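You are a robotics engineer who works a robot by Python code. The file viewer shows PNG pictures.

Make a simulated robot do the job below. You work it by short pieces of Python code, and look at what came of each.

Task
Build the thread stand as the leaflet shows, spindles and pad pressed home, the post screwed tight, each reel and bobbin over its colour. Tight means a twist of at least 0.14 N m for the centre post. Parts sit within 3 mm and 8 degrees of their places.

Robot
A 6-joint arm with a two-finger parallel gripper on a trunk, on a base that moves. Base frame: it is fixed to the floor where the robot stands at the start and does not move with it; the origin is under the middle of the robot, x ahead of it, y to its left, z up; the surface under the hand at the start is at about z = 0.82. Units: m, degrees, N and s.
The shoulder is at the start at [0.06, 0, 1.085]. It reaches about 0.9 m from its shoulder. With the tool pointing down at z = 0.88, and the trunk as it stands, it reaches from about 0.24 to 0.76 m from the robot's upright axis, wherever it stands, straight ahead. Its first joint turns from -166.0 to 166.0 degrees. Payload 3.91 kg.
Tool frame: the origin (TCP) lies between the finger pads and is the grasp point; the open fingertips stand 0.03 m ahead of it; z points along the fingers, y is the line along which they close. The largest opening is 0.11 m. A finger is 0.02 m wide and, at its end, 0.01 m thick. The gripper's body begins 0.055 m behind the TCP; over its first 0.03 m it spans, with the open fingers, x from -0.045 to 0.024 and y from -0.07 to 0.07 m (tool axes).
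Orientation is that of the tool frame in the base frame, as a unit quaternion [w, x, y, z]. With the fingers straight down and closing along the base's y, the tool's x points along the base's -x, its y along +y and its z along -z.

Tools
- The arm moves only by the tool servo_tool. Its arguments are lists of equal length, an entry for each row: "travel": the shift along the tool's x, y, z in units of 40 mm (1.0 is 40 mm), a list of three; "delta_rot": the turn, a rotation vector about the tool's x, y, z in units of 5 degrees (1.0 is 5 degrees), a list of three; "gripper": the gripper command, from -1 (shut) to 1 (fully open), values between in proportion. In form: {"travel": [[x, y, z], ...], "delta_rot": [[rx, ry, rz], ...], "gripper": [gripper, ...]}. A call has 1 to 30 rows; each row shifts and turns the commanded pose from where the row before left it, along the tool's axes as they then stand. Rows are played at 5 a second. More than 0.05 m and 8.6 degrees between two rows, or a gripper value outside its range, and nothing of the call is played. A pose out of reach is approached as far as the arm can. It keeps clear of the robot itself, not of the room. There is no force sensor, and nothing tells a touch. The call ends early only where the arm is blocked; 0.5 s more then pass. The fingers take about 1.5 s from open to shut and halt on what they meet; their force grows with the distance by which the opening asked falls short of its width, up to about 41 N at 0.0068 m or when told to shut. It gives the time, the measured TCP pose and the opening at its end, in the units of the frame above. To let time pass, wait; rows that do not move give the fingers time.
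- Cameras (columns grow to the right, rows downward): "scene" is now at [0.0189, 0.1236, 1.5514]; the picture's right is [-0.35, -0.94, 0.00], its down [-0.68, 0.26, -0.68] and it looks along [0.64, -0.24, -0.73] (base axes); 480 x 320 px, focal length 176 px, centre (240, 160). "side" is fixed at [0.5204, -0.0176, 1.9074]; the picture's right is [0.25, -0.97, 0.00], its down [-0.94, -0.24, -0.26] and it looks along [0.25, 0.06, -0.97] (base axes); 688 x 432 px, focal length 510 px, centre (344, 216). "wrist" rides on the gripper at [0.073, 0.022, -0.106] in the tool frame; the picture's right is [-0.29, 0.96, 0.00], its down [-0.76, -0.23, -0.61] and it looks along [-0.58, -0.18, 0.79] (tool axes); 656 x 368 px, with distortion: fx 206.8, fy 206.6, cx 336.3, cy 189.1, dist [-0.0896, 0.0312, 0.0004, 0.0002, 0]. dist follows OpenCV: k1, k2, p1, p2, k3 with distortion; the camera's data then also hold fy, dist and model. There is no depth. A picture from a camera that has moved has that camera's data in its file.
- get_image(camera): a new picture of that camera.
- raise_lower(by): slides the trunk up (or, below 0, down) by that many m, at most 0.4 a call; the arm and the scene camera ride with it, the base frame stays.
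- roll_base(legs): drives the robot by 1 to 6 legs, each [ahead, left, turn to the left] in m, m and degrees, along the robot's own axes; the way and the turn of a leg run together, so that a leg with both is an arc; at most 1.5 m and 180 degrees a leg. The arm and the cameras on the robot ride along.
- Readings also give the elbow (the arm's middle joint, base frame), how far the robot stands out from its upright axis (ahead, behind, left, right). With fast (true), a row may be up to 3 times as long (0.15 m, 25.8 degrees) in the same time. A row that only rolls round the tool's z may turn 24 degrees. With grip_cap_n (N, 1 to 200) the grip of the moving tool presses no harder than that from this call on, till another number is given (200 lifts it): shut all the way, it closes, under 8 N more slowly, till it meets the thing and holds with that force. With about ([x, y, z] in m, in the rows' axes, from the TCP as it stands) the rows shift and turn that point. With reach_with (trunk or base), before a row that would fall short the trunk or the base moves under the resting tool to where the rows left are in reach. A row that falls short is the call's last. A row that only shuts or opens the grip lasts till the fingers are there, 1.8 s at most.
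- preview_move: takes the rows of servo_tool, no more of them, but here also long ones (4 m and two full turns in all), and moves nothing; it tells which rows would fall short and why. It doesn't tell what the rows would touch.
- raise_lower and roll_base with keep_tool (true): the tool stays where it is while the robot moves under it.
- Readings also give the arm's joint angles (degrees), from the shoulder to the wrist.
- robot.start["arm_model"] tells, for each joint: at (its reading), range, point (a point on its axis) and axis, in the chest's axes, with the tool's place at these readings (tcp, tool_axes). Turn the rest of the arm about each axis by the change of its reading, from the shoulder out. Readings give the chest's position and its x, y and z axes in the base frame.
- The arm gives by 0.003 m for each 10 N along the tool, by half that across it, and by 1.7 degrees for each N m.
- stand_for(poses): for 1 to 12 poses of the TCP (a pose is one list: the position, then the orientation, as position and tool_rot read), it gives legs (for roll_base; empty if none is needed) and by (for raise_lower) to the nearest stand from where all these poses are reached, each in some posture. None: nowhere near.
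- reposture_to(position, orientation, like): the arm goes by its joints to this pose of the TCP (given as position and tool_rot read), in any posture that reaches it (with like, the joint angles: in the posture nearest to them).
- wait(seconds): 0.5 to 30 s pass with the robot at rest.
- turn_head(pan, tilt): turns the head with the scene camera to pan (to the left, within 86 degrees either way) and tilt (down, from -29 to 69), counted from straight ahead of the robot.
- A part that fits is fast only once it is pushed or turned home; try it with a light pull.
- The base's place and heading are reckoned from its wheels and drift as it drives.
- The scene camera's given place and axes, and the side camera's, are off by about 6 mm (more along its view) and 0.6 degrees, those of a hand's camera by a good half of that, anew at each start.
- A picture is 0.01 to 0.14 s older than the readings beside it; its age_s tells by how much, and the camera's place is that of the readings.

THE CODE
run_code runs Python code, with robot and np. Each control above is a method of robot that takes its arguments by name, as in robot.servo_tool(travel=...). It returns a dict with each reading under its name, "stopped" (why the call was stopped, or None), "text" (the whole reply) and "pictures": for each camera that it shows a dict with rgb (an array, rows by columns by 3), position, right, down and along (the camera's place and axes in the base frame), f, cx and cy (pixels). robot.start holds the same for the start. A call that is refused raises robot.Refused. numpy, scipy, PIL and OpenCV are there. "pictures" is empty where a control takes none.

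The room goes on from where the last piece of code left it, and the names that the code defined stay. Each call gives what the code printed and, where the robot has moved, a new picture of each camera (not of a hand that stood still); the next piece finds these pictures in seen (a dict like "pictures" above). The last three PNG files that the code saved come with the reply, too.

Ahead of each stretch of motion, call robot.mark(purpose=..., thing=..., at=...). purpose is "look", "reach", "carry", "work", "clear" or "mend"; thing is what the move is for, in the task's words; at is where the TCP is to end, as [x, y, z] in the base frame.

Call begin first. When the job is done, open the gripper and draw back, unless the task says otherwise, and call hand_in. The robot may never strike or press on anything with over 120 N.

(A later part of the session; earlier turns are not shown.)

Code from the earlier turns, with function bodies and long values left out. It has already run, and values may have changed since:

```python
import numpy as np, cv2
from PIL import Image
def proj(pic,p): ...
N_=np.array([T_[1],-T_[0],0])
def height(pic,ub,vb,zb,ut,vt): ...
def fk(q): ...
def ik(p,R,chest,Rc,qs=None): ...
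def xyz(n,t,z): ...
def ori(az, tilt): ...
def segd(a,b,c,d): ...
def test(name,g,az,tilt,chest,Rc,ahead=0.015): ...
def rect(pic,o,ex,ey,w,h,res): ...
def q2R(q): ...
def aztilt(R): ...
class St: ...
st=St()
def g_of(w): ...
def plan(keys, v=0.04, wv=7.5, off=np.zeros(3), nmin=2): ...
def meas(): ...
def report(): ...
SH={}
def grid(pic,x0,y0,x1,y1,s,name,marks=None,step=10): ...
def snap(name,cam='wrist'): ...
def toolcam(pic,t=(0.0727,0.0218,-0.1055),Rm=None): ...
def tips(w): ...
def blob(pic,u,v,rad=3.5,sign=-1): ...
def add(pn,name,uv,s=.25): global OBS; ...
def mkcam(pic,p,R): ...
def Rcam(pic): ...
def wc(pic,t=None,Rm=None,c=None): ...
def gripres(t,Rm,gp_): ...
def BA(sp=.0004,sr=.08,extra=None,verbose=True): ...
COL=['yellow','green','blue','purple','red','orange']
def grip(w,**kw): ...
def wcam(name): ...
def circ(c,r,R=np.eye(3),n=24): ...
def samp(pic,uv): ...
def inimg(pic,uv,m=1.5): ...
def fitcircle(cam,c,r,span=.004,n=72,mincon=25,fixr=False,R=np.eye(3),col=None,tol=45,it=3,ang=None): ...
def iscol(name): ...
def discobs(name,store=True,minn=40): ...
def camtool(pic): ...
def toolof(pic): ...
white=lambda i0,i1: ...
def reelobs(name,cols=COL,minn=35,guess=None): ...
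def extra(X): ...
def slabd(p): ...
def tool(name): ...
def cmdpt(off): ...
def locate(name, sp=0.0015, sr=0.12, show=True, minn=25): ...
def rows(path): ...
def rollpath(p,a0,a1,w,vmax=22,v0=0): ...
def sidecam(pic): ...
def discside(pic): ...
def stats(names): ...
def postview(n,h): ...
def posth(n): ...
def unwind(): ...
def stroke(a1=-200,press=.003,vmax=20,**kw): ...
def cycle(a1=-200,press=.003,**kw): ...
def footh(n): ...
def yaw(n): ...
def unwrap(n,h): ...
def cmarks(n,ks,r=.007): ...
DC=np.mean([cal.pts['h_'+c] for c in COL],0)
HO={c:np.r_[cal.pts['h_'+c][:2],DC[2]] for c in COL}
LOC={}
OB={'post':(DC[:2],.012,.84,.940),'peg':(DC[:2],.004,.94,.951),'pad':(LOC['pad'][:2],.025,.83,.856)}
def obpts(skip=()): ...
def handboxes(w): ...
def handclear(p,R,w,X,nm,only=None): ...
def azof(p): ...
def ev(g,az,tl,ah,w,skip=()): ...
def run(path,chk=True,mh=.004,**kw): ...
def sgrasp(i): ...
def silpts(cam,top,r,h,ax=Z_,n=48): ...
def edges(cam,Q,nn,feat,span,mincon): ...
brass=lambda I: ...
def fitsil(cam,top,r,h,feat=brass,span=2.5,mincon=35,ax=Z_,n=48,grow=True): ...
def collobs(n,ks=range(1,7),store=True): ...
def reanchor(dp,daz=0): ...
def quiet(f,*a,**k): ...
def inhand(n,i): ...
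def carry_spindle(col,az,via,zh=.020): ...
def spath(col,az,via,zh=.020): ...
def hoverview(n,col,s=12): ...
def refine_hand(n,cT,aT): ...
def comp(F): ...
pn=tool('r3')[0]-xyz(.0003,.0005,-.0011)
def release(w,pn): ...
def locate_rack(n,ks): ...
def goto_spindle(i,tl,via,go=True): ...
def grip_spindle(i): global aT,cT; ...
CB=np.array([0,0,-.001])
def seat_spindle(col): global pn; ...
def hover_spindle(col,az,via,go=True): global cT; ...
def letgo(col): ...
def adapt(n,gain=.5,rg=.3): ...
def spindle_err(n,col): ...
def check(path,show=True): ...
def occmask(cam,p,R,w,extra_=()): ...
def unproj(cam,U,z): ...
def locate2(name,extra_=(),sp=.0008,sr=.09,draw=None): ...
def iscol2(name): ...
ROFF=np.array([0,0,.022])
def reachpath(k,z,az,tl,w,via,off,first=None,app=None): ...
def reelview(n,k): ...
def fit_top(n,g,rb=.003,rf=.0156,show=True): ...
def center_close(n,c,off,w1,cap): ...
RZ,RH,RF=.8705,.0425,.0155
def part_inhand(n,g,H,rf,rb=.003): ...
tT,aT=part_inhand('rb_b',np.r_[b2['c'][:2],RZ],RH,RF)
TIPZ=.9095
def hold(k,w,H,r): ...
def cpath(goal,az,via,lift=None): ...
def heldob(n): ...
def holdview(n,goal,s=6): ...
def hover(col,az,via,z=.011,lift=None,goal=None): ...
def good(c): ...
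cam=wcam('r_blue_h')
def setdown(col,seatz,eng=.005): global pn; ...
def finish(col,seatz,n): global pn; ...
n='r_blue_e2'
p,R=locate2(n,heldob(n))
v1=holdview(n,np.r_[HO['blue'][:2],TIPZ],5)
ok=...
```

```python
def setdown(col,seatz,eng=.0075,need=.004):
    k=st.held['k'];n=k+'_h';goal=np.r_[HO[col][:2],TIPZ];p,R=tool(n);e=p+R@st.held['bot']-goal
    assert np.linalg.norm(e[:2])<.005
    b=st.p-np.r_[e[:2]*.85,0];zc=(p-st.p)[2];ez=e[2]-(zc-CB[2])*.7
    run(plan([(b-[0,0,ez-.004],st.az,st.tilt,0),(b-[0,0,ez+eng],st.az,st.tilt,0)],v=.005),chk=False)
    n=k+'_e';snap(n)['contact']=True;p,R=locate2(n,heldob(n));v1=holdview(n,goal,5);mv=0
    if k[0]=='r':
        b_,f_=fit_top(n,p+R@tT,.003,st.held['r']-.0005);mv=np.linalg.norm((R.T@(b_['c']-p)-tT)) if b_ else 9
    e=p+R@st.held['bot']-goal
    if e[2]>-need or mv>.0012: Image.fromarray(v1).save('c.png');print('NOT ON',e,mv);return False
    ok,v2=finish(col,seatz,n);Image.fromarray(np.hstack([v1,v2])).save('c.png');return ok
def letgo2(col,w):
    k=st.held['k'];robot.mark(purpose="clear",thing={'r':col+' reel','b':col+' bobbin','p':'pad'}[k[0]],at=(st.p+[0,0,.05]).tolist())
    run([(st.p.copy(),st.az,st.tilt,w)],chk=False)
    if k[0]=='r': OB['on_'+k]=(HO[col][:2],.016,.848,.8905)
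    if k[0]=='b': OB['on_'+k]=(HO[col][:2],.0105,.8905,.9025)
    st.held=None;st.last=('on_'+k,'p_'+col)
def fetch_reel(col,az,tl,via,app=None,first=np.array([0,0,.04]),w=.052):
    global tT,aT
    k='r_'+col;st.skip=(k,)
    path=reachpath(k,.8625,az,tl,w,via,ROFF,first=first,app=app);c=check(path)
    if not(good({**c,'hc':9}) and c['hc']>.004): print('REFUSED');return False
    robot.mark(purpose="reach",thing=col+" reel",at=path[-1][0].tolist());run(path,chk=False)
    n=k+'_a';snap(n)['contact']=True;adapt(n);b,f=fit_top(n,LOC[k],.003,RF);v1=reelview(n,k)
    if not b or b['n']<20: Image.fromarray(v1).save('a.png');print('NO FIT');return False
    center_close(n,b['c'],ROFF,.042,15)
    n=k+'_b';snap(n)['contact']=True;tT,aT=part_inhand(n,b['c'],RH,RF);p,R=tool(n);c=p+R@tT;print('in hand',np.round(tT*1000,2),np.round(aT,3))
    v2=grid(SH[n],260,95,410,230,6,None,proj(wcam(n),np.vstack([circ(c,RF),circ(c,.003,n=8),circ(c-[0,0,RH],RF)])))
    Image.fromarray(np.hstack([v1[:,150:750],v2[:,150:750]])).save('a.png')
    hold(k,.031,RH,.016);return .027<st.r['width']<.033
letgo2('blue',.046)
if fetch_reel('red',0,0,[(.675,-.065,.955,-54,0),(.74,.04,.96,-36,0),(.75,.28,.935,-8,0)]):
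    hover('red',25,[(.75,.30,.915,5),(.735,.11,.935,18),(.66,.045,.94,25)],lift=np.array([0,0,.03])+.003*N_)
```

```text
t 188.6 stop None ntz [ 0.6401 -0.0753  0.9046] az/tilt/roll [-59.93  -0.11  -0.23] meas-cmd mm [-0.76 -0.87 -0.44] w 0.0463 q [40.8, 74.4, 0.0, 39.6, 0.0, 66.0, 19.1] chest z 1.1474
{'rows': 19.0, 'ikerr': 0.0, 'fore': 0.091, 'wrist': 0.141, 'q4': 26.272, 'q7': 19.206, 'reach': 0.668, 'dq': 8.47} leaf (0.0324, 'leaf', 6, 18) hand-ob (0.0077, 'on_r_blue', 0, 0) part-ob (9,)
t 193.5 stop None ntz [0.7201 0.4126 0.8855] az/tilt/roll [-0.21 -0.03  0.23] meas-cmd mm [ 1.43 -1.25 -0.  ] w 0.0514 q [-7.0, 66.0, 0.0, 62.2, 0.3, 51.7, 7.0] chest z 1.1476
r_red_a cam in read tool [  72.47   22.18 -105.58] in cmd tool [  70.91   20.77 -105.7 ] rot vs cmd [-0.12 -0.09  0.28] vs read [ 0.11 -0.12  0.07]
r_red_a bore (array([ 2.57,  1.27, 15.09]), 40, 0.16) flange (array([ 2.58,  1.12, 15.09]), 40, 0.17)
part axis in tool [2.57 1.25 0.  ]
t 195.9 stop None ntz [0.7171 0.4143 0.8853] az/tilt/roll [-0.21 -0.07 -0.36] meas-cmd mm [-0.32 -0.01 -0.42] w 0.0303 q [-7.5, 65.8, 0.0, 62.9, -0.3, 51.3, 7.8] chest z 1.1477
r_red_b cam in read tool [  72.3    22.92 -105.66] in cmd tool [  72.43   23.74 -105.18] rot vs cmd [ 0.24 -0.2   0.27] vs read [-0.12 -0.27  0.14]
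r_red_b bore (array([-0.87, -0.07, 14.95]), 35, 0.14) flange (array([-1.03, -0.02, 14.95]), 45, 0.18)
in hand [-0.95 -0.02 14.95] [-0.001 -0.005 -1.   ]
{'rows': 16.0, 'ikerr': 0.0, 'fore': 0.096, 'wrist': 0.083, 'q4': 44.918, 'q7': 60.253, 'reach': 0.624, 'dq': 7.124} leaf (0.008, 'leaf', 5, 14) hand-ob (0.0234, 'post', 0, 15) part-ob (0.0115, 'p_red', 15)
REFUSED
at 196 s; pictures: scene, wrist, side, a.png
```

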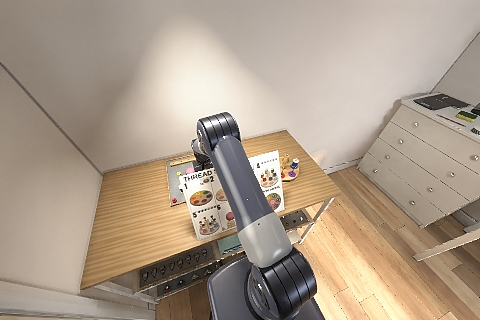

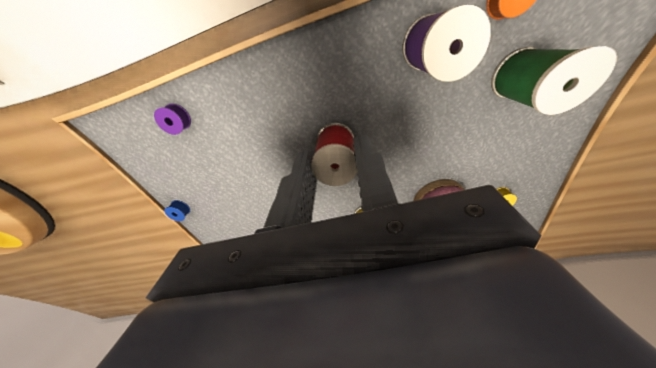

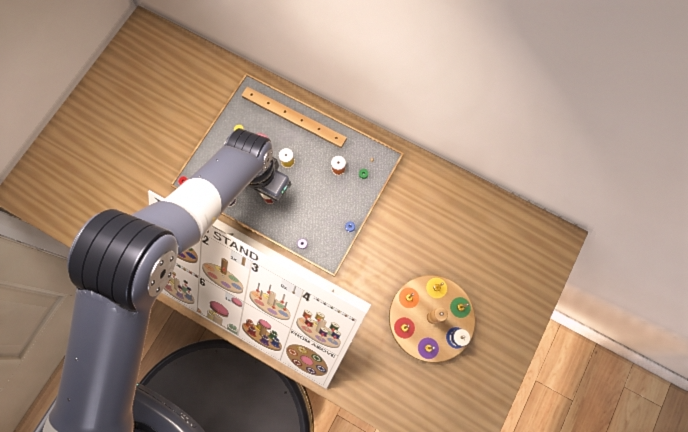

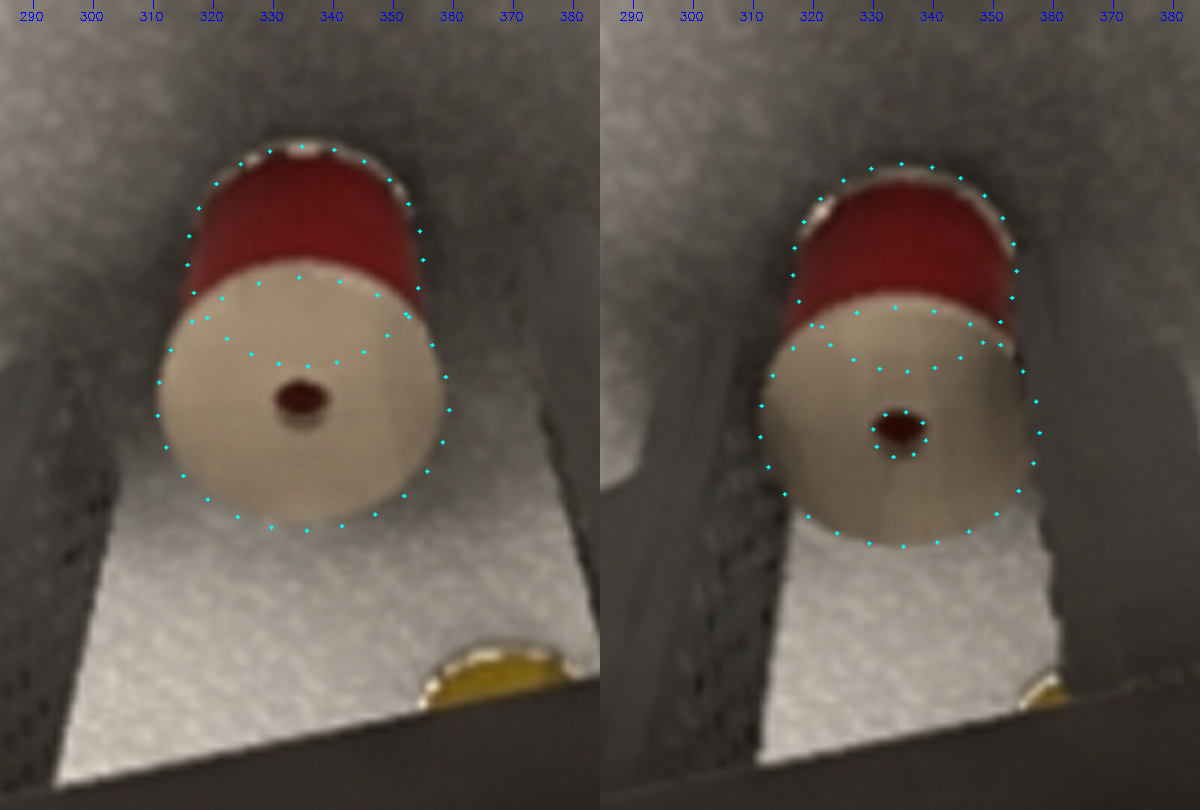

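```python
if hover('red',95,[(.755,.29,.915,22),(.735,.10,.935,64),(.66,.035,.94,88)],lift=np.array([0,0,.03])+.003*N_):
    ok=setdown('red',.8478);print(ok)
```

```text
{'rows': 17.0, 'ikerr': 0.0, 'fore': 0.096, 'wrist': 0.084, 'q4': 43.326, 'q7': 130.221, 'reach': 0.629, 'dq': 11.478} leaf (0.0209, 'leaf', 5, 13) hand-ob (0.0273, 'post', 0, 16) part-ob (0.0115, 'p_red', 16)
t 200.3 stop None ntz [0.6071 0.0258 0.9789] az/tilt/roll [95.05  0.22  0.26] meas-cmd mm [-0.57 -0.68 -0.05] w 0.0303 q [35.0, 54.1, 0.0, 67.2, -0.1, 59.0, -130.2] chest z 1.1453
r_red_h cam in read tool [  70.46   21.06 -105.98] in cmd tool [  71.52   21.14 -105.75] rot vs cmd [-0.16 -0.25 -0.17] vs read [ 0.11 -0.03 -0.12]
r_red_h {'y': 46, 'g': 107, 'b': 41, 'p': 120, 'r': 85, 'o': 87} rms 0.11 corr [-0.7   0.2  -0.01] [-0.07  0.18  0.11] sd [0.27 0.22 0.18] true-cmd [-1.08  0.32  0.13]
r_red_h bore (array([-0.97, -0.12, 14.95]), 40, 0.05) flange (array([-1.01, -0.11, 14.95]), 55, 0.17)
bottom - tip [-1.46  0.42 12.14] axis [ 0.0117 -0.0002  0.9999]
t 202.0 stop None ntz [0.6086 0.0257 0.9589] az/tilt/roll [95.05  0.22  0.26] meas-cmd mm [ 0.21 -0.62 -1.27] w 0.0303 q [35.0, 56.3, 0.0, 67.0, -0.1, 57.0, -130.2] chest z 1.1453
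r_red_e cam in read tool [  71.93   22.54 -104.08] in cmd tool [  72.96   21.93 -102.63] rot vs cmd [-0.33 -0.15  0.04] vs read [-0.07  0.07  0.03]
r_red_e {'y': 33, 'g': 108, 'b': 41, 'p': 120, 'r': 74, 'o': 77} rms 0.10 corr [-0.21  0.16  0.59] [-0.07  0.02  0.16] sd [0.16 0.19 0.16] true-cmd [-0.3  -0.27 -1.19]
bottom - tip [ 0.08 -0.38 -7.96] axis [ 0.0106 -0.      0.9999]
r_red_e bore (array([-0.94, -0.11, 14.95]), 40, 0.06) flange (array([-0.96, -0.16, 14.95]), 54, 0.22)
t 203.6 stop None ntz [0.6066 0.0268 0.9061] az/tilt/roll [95.05 -0.07 -0.09] meas-cmd mm [-1.7   0.34 -0.34] w 0.0303 q [35.0, 61.7, 0.0, 67.4, 0.1, 50.8, -130.3] chest z 1.1454
r_red_s cam in read tool [  71.75   21.21 -104.64] in cmd tool [  71.11   23.05 -104.36] rot vs cmd [ 0.02 -0.11 -0.03] vs read [-0.07 -0.18 -0.04]
r_red_s {'y': 11, 'g': 109, 'b': 37, 'p': 120, 'r': 50, 'o': 59} rms 0.11 corr [ 0.4  -0.13 -0.63] [-0.1   0.02  0.12] sd [0.1  0.11 0.15] true-cmd [-1.2   0.66 -1.18]
bottom - tip [ -0.48   0.57 -61.7 ] axis [0.0041 0.0031 1.    ]
bottom above seat mm 0.00
True
at 204 s; pictures: scene, wrist, side, b.png, c.png
```

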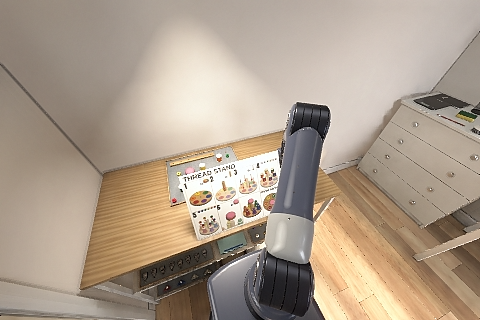

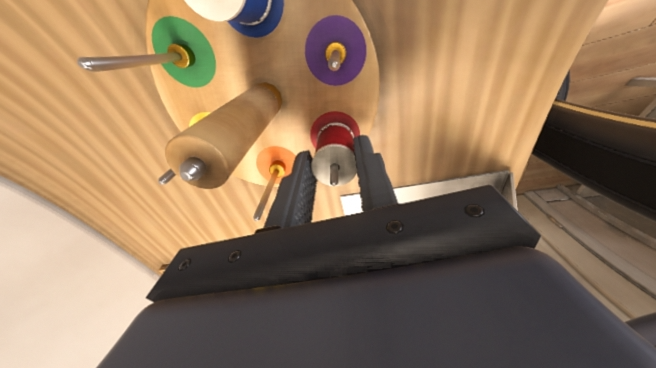

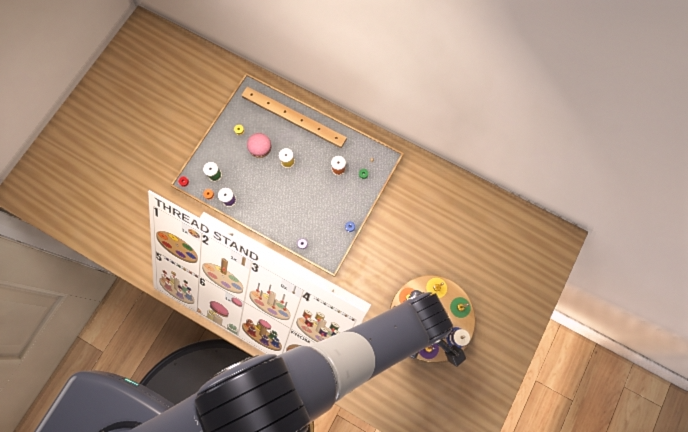

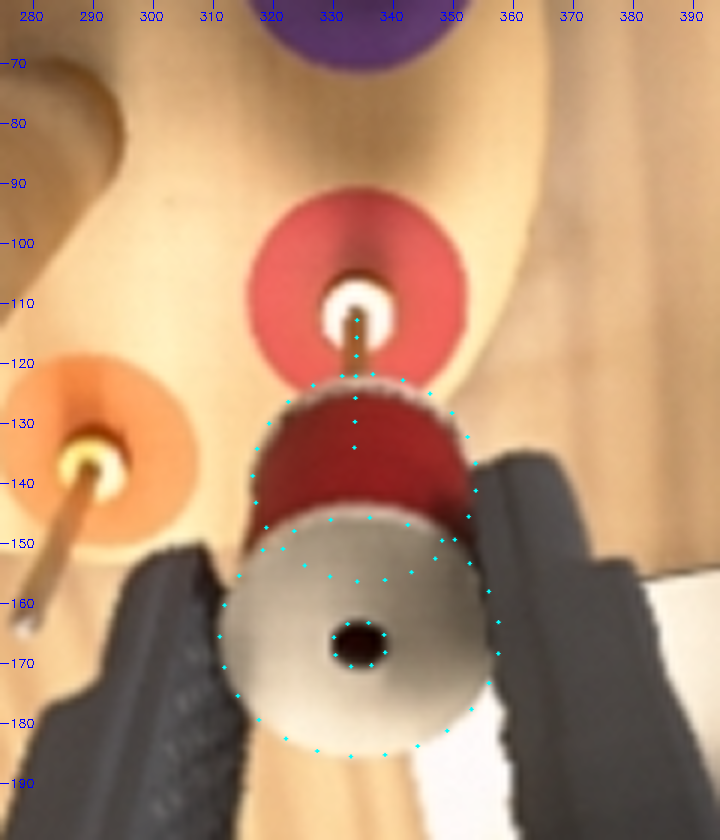

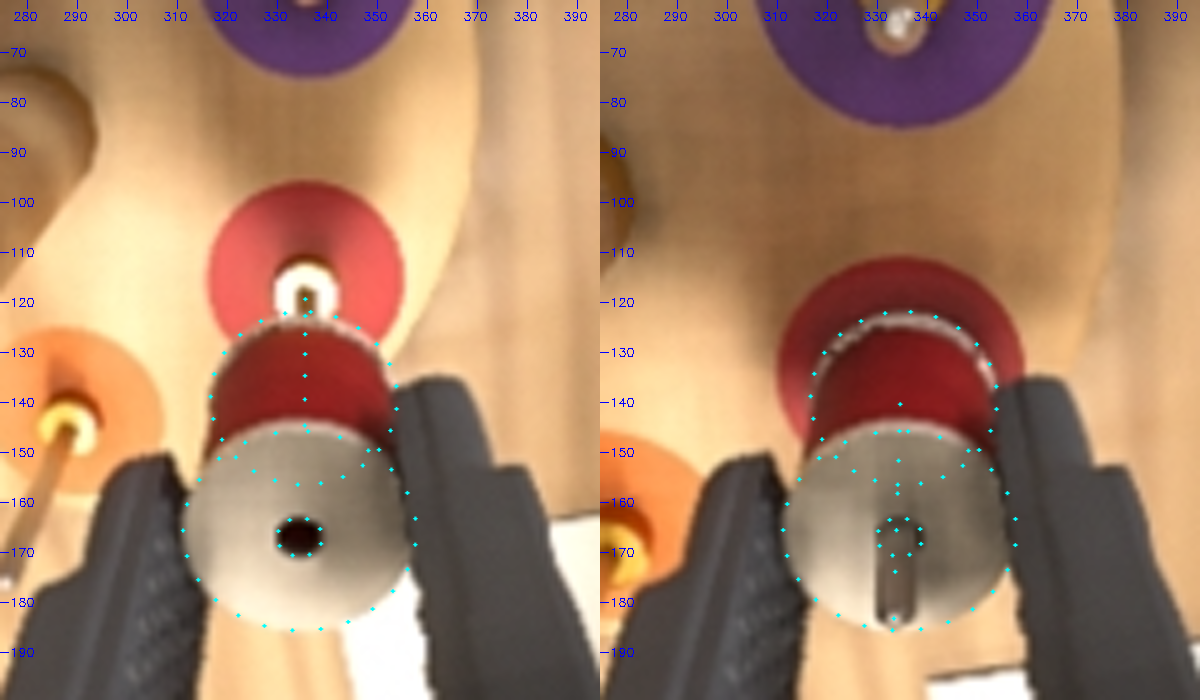

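```python
letgo2('red',.046)
if fetch_reel('green',20,0,[(.66,.04,.95,90,0),(.74,.12,.955,70,0),(.745,.40,.94,34,0)],first=np.array([0,0,.042])):
    if hover('green',-30,[(.745,.43,.915,10),(.755,.12,.94,-18),(.715,-.03,.94,-28)],lift=np.array([0,0,.03])+.003*N_):
        ok=setdown('green',.8478);print(ok)
```

```text
t 204.1 stop None ntz [0.6066 0.0268 0.9063] az/tilt/roll [95.05  0.01 -0.16] meas-cmd mm [-1.8   0.32 -0.14] w 0.0461 q [35.0, 61.7, 0.0, 67.4, 0.1, 50.9, -130.3] chest z 1.1454
{'rows': 21.0, 'ikerr': 0.0, 'fore': 0.08, 'wrist': 0.084, 'q4': 45.272, 'q7': 130.181, 'reach': 0.623, 'dq': 10.709} leaf (0.0169, 'leaf', 5, 3) hand-ob (0.0073, 'on_r_red', 2, 0) part-ob (9,)
REFUSED
at 204 s; pictures: scene, wrist, side
```

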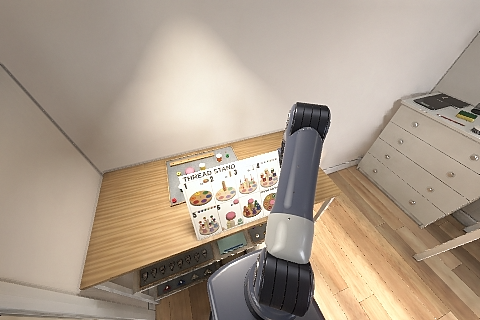

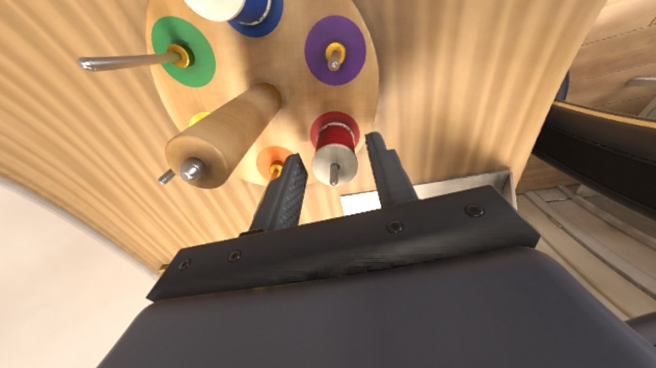

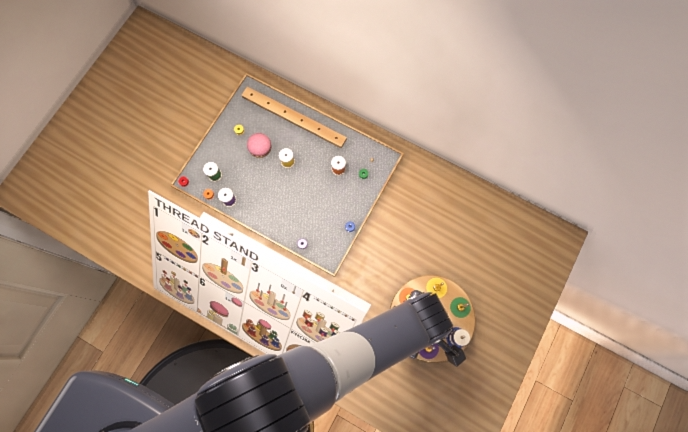

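```python
if fetch_reel('green',20,0,[(.665,.03,.955,94,0),(.745,.10,.955,76,0),(.745,.40,.94,36,0)],first=np.array([0,0,.042])):
    if hover('green',-30,[(.745,.43,.915,10),(.755,.12,.94,-18),(.715,-.03,.94,-28)],lift=np.array([0,0,.03])+.003*N_):
        ok=setdown('green',.8478);print(ok)
```

```text
{'rows': 21.0, 'ikerr': 0.0, 'fore': 0.08, 'wrist': 0.084, 'q4': 40.927, 'q7': 130.181, 'reach': 0.635, 'dq': 11.238} leaf (0.0262, 'leaf', 6, 17) hand-ob (0.0073, 'on_r_red', 2, 0) part-ob (9,)
t 209.3 stop None ntz [0.7046 0.553  0.8827] az/tilt/roll [19.89  0.01  0.23] meas-cmd mm [ 0.05  2.43 -2.8 ] w 0.0515 q [-20.9, 68.3, 0.0, 57.2, 0.3, 54.3, 0.8] chest z 1.147
r_green_a cam in read tool [  73.81   20.39 -105.93] in cmd tool [  72.91   22.38 -103.2 ] rot vs cmd [-0.14 -0.1   0.04] vs read [ 0.09 -0.09 -0.07]
r_green_a bore (array([ 0.52, -1.28, 12.39]), 34, 0.18) flange (array([ 0.63, -1.13, 12.39]), 52, 0.17)
part axis in tool [ 0.53 -1.31  0.  ]
t 211.6 stop None ntz [0.704  0.5498 0.8853] az/tilt/roll [19.89 -0.11  0.01] meas-cmd mm [-0.93 -0.61  0.13] w 0.0304 q [-20.8, 68.3, 0.0, 57.1, 0.0, 54.6, 0.8] chest z 1.147
r_green_b cam in read tool [  71.34   21.83 -104.56] in cmd tool [  72.19   21.68 -104.83] rot vs cmd [0.03 0.02 0.08] vs read [ 0.03 -0.1  -0.02]
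r_green_b bore (array([-0.69, -0.14, 14.53]), 36, 0.15) flange (array([-0.9 ,  0.06, 14.53]), 52, 0.16)
in hand [-0.79 -0.02 14.53] [ 0.001 -0.    -1.   ]
{'rows': 20.0, 'ikerr': 0.0, 'fore': 0.085, 'wrist': 0.13, 'q4': 23.66, 'q7': 6.443, 'reach': 0.673, 'dq': 3.965} leaf (0.0343, 'leaf', 6, 2) hand-ob (0.0308, 'r_purple', 0, 0) part-ob (0.0115, 'p_green', 19)
t 216.6 stop None ntz [ 0.6988 -0.0565  0.9782] az/tilt/roll [-30.13  -0.06  -0.15] meas-cmd mm [ 0.05 -1.31 -0.33] w 0.0299 q [36.3, 75.4, 0.0, 24.0, -0.2, 80.7, -6.2] chest z 1.1474
r_green_h cam in read tool [  72.48   22.4  -105.58] in cmd tool [  71.61   21.73 -105.27] rot vs cmd [0.3  0.18 0.04] vs read [ 0.15  0.11 -0.1 ]
r_green_h {'y': 105, 'g': 84, 'b': 49, 'p': 67, 'r': 0, 'o': 41} rms 0.12 corr [ 0.13  0.   -0.26] [-0.04  0.12  0.02] sd [0.33 0.24 0.18] true-cmd [ 0.27 -1.19 -0.59]
r_green_h bore (array([-0.81, -0.15, 14.53]), 40, 0.04) flange (array([-0.88, -0.09, 14.53]), 53, 0.14)
bottom - tip [-0.05 -1.39 11.41] axis [0.0046 0.004  1.    ]
t 218.3 stop None ntz [ 0.6981 -0.054   0.9586] az/tilt/roll [-30.13  -0.06  -0.15] meas-cmd mm [-0.87  0.6  -1.33] w 0.0299 q [36.1, 76.5, 0.0, 25.1, -0.2, 78.5, -6.1] chest z 1.1474
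r_green_e cam in read tool [  72.06   21.12 -105.08] in cmd tool [  72.96   21.62 -103.77] rot vs cmd [ 0.22 -0.03  0.13] vs read [ 0.07 -0.09  0.01]
r_green_e {'y': 105, 'g': 74, 'b': 56, 'p': 66, 'r': 0, 'o': 60} rms 0.12 corr [0.61 0.09 0.1 ] [-0.04  0.18  0.08] sd [0.34 0.2  0.17] true-cmd [-0.16  0.31 -1.32]
bottom - tip [-0.25  0.67 -7.92] axis [0.0036 0.0045 1.    ]
r_green_e bore (array([-0.8 , -0.13, 14.53]), 40, 0.04) flange (array([-0.99, -0.09, 14.53]), 53, 0.15)
t 219.9 stop None ntz [ 0.6987 -0.0541  0.9045] az/tilt/roll [-30.13  -0.06  -0.15] meas-cmd mm [-0.44  0.76 -1.65] w 0.0299 q [36.2, 81.3, 0.0, 24.7, -0.2, 74.2, -6.1] chest z 1.1473
r_green_s cam in read tool [  71.71   21.33 -105.48] in cmd tool [  72.31   22.19 -103.85] rot vs cmd [0.28 0.1  0.16] vs read [0.13 0.04 0.05]
r_green_s {'y': 107, 'g': 26, 'b': 34, 'p': 62, 'r': 0, 'o': 48} rms 0.14 corr [-0.29 -0.58  0.15] [-0.03  0.25  0.07] sd [0.19 0.12 0.15] true-cmd [-0.59 -0.19 -1.51]
bottom - tip [ -0.7   -0.17 -61.89] axis [0.0061 0.0046 1.    ]
bottom above seat mm -0.19
True
at 220 s; pictures: scene, wrist, side, a.png, b.png, c.png
```

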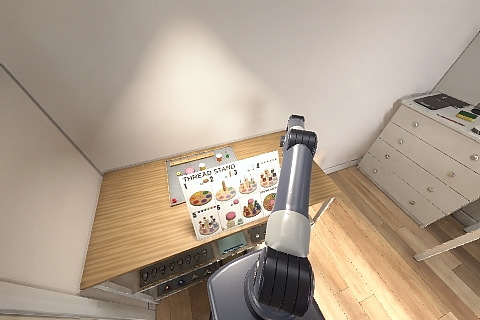

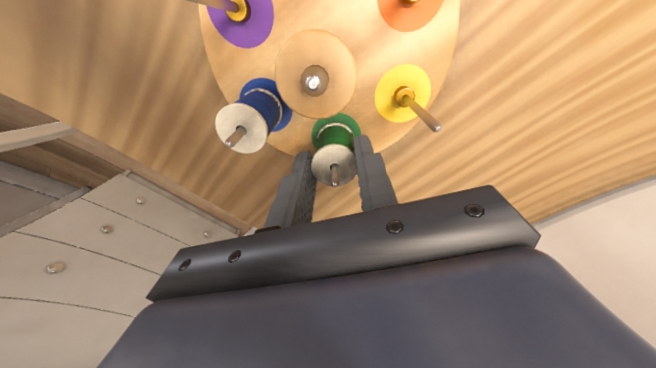

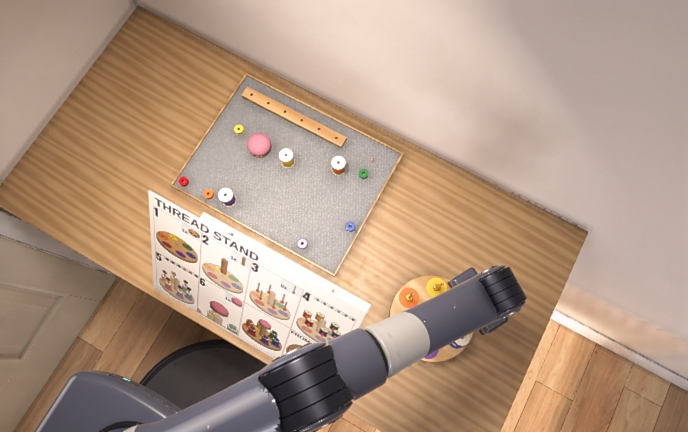

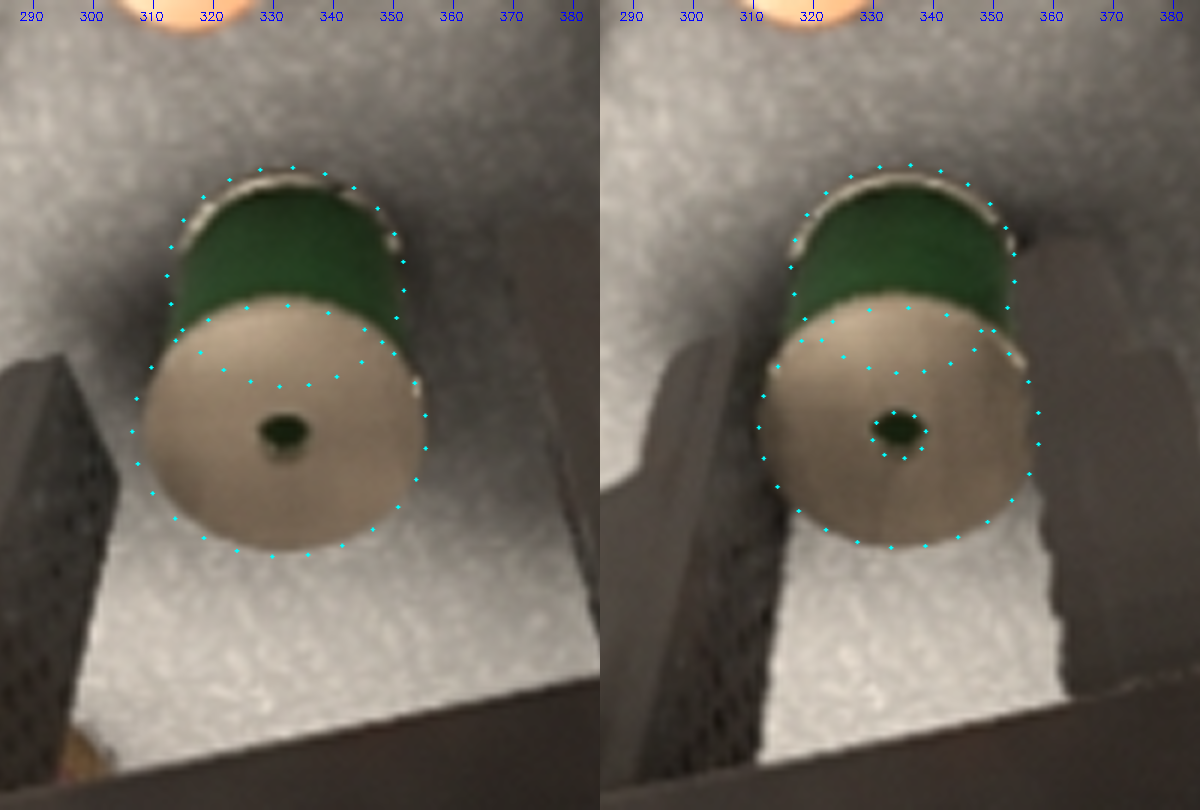

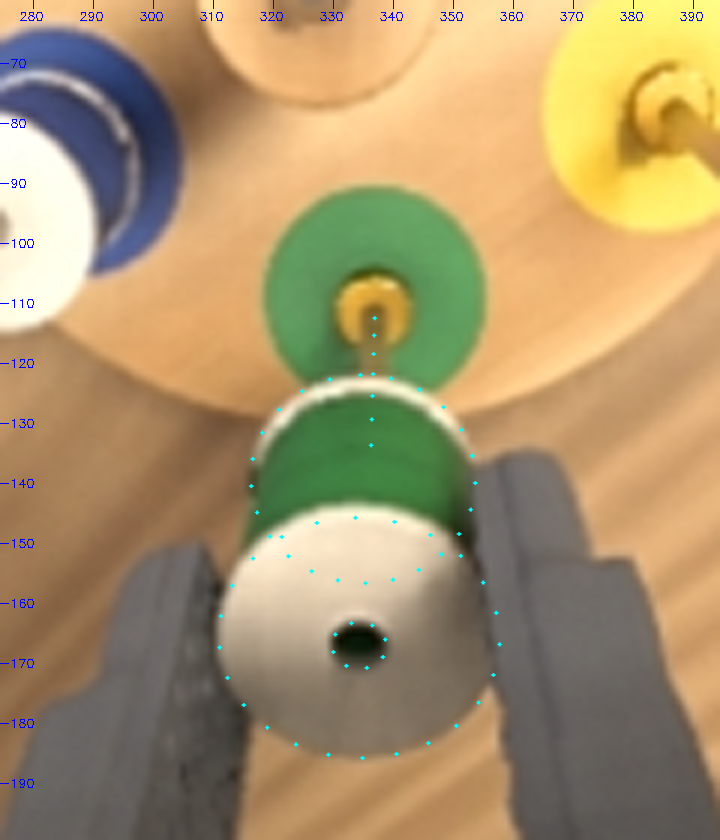

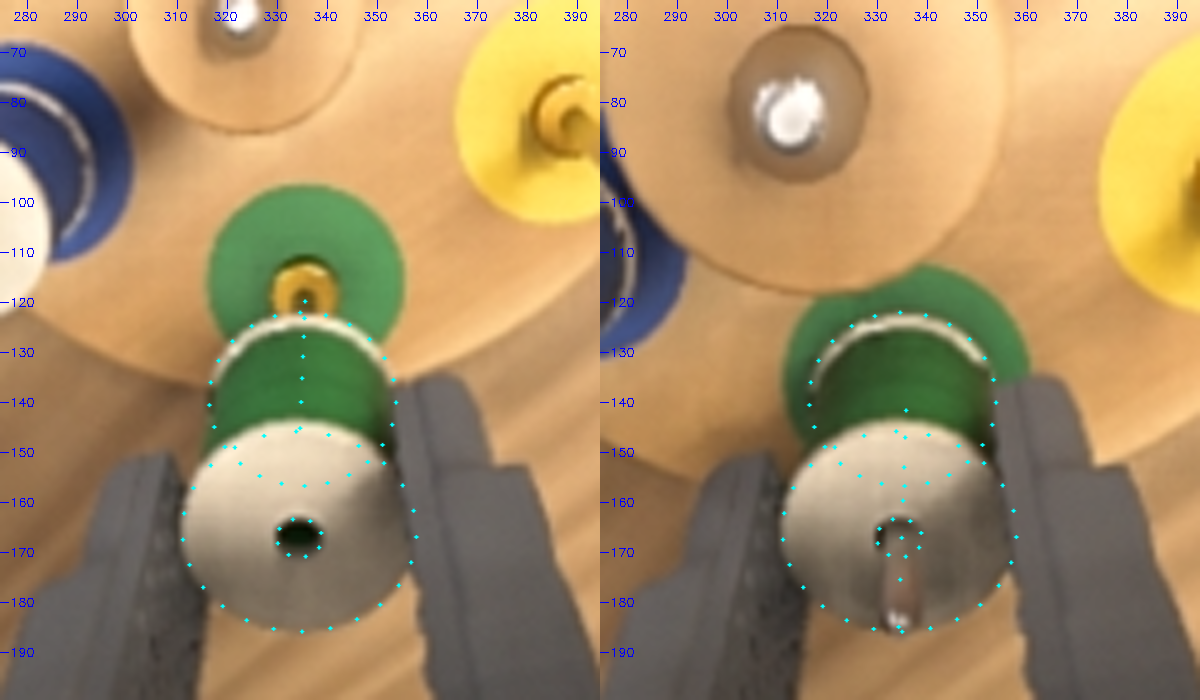

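```python
letgo2('green',.046)
for tl in(0,-8):
    for az in(0,15,30): print(*ev(np.r_[HO['purple'][:2],.8825],az,tl,.022,.046))
st.skip=('r_purple',)
for az,tl in[(0,-8),(0,-4),(-10,-6)]:
    check(reachpath('r_purple',.8625,az,tl,.05,[(.72,-.03,.955,-28,0),(.75,.14,.95,-18,-2),(.73,.40,.925,az,tl)],ROFF,first=np.array([0,0,.042]),app=np.array([0,0,.03])+.012*N_))
```

```text
t 220.5 stop None ntz [ 0.6987 -0.0543  0.9044] az/tilt/roll [-30.13  -0.17  -0.19] meas-cmd mm [-0.39  0.57 -1.75] w 0.0465 q [36.2, 81.4, 0.0, 24.4, -0.2, 74.4, -6.1] chest z 1.1474
az    0 tl   0 e 0.0 q4  60 q5    0 q7  -41 reach 0.577 fore 0.122 wrist 0.139 leaf 0.070 (0.0103, 'on_r_red', 2)
az   15 tl   0 e 0.0 q4  60 q5    0 q7  -56 reach 0.577 fore 0.122 wrist 0.139 leaf 0.075 (0.0117, 'on_r_red', 2)
az   30 tl   0 e 0.0 q4  60 q5    0 q7  -71 reach 0.577 fore 0.122 wrist 0.139 leaf 0.076 (0.0106, 'on_r_blue', 0)
az    0 tl  -8 e 0.0 q4  53 q5   -6 q7  -36 reach 0.601 fore 0.113 wrist 0.145 leaf 0.077 (0.004, 'peg', 4)
az   15 tl  -8 e 0.0 q4  54 q5   -7 q7  -50 reach 0.595 fore 0.109 wrist 0.138 leaf 0.074 (0.0048, 'peg', 4)
az   30 tl  -8 e 0.0 q4  57 q5   -9 q7  -63 reach 0.588 fore 0.105 wrist 0.131 leaf 0.081 (0.0043, 'peg', 4)
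{'rows': 20.0, 'ikerr': 0.0, 'fore': 0.081, 'wrist': 0.122, 'q4': 23.926, 'q7': 14.115, 'reach': 0.672, 'dq': 4.495} leaf (0.0347, 'leaf', 6, 17) hand-ob (0.0076, 'on_r_green', 0, 0) part-ob (9,)
{'rows': 20.0, 'ikerr': 0.0, 'fore': 0.075, 'wrist': 0.107, 'q4': 23.926, 'q7': 15.094, 'reach': 0.672, 'dq': 4.411} leaf (0.0272, 'leaf', 6, 17) hand-ob (0.0076, 'on_r_green', 0, 0) part-ob (9,)
{'rows': 20.0, 'ikerr': 0.0, 'fore': 0.078, 'wrist': 0.114, 'q4': 23.926, 'q7': 23.485, 'reach': 0.672, 'dq': 4.467} leaf (0.0313, 'leaf', 6, 17) hand-ob (0.0076, 'on_r_green', 0, 0) part-ob (9,)
at 221 s; pictures: scene, wrist, side
```

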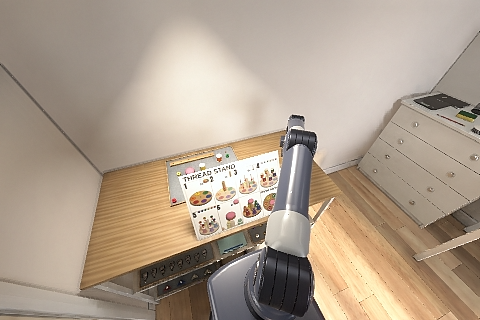

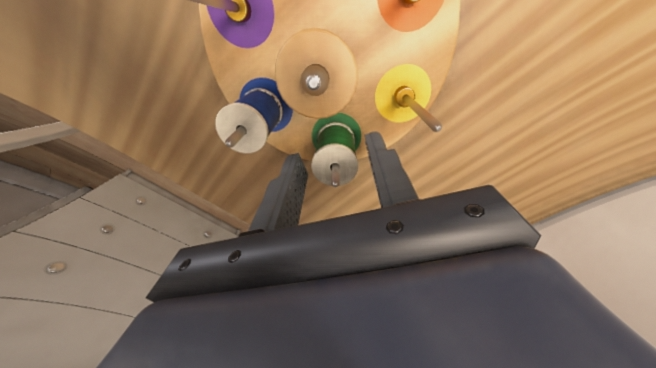

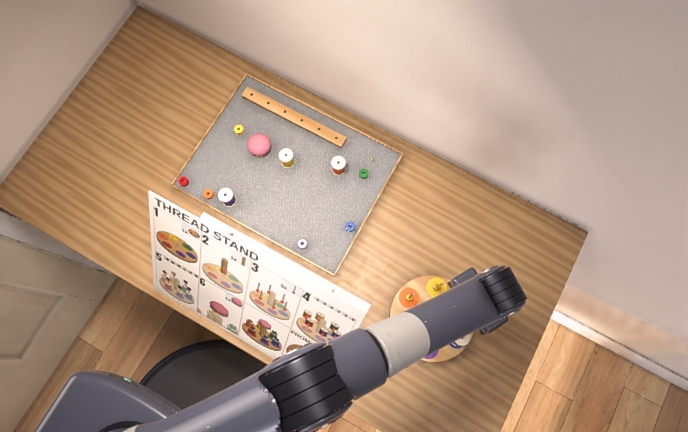

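```python
if fetch_reel('purple',-5,-2.5,[(.72,-.03,.955,-28,0),(.75,.14,.95,-18,-1),(.73,.40,.925,-6,-2.5)],first=np.array([0,0,.042]),app=np.array([0,0,.03])+.013*N_,w=.05):
    if hover('purple',18,[(.735,.42,.895,0),(.755,.13,.955,16),(.675,-.01,.975,22),(.615,-.033,.965,19)],lift=np.array([0,0,.022])+.012*N_):
        ok=setdown('purple',.8478);print(ok)
```

```text
{'rows': 20.0, 'ikerr': 0.0, 'fore': 0.072, 'wrist': 0.101, 'q4': 23.927, 'q7': 20.285, 'reach': 0.672, 'dq': 4.835} leaf (0.0255, 'leaf', 6, 17) hand-ob (0.0076, 'on_r_green', 0, 0) part-ob (9,)
t 225.5 stop None ntz [0.6696 0.4898 0.8847] az/tilt/roll [-5.31 -2.54 -0.09] meas-cmd mm [-1.11 -1.12 -0.78] w 0.0492 q [-15.8, 63.2, 0.0, 69.0, 1.1, 50.3, 20.3] chest z 1.1471
r_purple_a cam in read tool [  72.6    22.06 -105.22] in cmd tool [  73.37   21.39 -104.42] rot vs cmd [0.09 0.01 0.38] vs read [ 0.01 -0.03  0.07]
r_purple_a bore (array([-0.66,  0.59, 14.1 ]), 40, 0.04) flange (array([-0.63,  0.58, 14.1 ]), 55, 0.16)
part axis in tool [-1.01  0.6   0.  ]
t 227.6 stop None ntz [0.6693 0.4899 0.8845] az/tilt/roll [-4.95 -2.64 -0.22] meas-cmd mm [-0.97 -0.97 -1.01] w 0.0295 q [-15.9, 63.2, 0.0, 69.1, 0.9, 50.2, 20.2] chest z 1.1471
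r_purple_b cam in read tool [  73.08   22.94 -105.04] in cmd tool [  73.72   22.11 -104.08] rot vs cmd [ 0.25 -0.14 -0.11] vs read [ 0.02 -0.27  0.03]
r_purple_b bore (array([-0.9 ,  0.08, 13.94]), 40, 0.07) flange (array([-0.85,  0.22, 13.94]), 45, 0.13)
in hand [-0.88  0.06 13.94] [ 0.044 -0.004 -0.999]
{'rows': 21.0, 'ikerr': 0.0, 'fore': 0.078, 'wrist': 0.104, 'q4': 33.815, 'q7': 57.223, 'reach': 0.652, 'dq': 7.266} leaf (0.0285, 'leaf', 6, 0) hand-ob (0.0194, 'b_orange', 2, 0) part-ob (0.0115, 'p_purple', 20)
t 232.8 stop None ntz [ 0.5968 -0.0349  0.9782] az/tilt/roll [18.39 -2.52  0.2 ] meas-cmd mm [ 2.43 -1.36  0.24] w 0.0295 q [39.9, 58.7, 0.0, 58.0, -2.2, 64.7, -57.4] chest z 1.1471
r_purple_h cam in read tool [  73.28   23.44 -106.  ] in cmd tool [  71.53   20.54 -106.42] rot vs cmd [-0.08 -0.05 -0.35] vs read [ 0.11 -0.06  0.05]
r_purple_h {'y': 0, 'g': 0, 'b': 30, 'p': 83, 'r': 49, 'o': 30} rms 0.09 corr [-0.42 -0.2   0.19] [ 0.01 -0.01  0.01] sd [0.19 0.21 0.24] true-cmd [ 1.72 -1.18  0.64]
r_purple_h bore (array([-0.94,  0.06, 13.93]), 40, 0.03) flange (array([-1.03,  0.13, 13.93]), 47, 0.18)
bottom - tip [ 1.69 -1.02 12.64] axis [ 0.0017 -0.0066  1.    ]
t 234.6 stop None ntz [ 0.5936 -0.0332  0.958 ] az/tilt/roll [18.39 -2.52  0.2 ] meas-cmd mm [-0.13  0.14 -1.07] w 0.0295 q [39.9, 60.3, 0.0, 59.0, -2.3, 62.1, -57.2] chest z 1.1471
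r_purple_e cam in read tool [  71.08   22.68 -105.  ] in cmd tool [  71.2    22.15 -104.03] rot vs cmd [-0.13 -0.08 -0.2 ] vs read [ 0.06 -0.09  0.08]
r_purple_e {'y': 0, 'g': 9, 'b': 32, 'p': 57, 'r': 41, 'o': 15} rms 0.09 corr [-0.03 -0.14 -0.79] [0.02 0.01 0.03] sd [0.16 0.19 0.23] true-cmd [ 0.32  0.39 -2.  ]
bottom - tip [-0.31  0.86 -8.89] axis [ 0.002  -0.0071  1.    ]
r_purple_e bore (array([-0.95,  0.06, 13.93]), 40, 0.03) flange (array([-1.02,  0.25, 13.93]), 40, 0.19)
t 236.2 stop None ntz [ 0.5947 -0.033   0.9049] az/tilt/roll [18.39 -2.52  0.2 ] meas-cmd mm [ 0.8   0.74 -1.36] w 0.0295 q [39.9, 65.7, 0.0, 58.6, -2.4, 57.1, -57.0] chest z 1.1472
r_purple_s cam in read tool [  73.3    21.23 -105.11] in cmd tool [  72.32   20.97 -103.89] rot vs cmd [-0.06 -0.1  -0.14] vs read [ 0.13 -0.12  0.15]
r_purple_s {'y': 0, 'g': 8, 'b': 21, 'p': 47, 'r': 46, 'o': 0} rms 0.08 corr [ 0.06 -0.03 -0.52] [0.01 0.04 0.08] sd [0.11 0.13 0.22] true-cmd [ 0.83  0.35 -1.93]
bottom - tip [  0.35   0.34 -61.64] axis [ 0.0021 -0.0062  1.    ]
bottom above seat mm 0.06
True
at 236 s; pictures: scene, wrist, side, a.png, b.png, c.png
```

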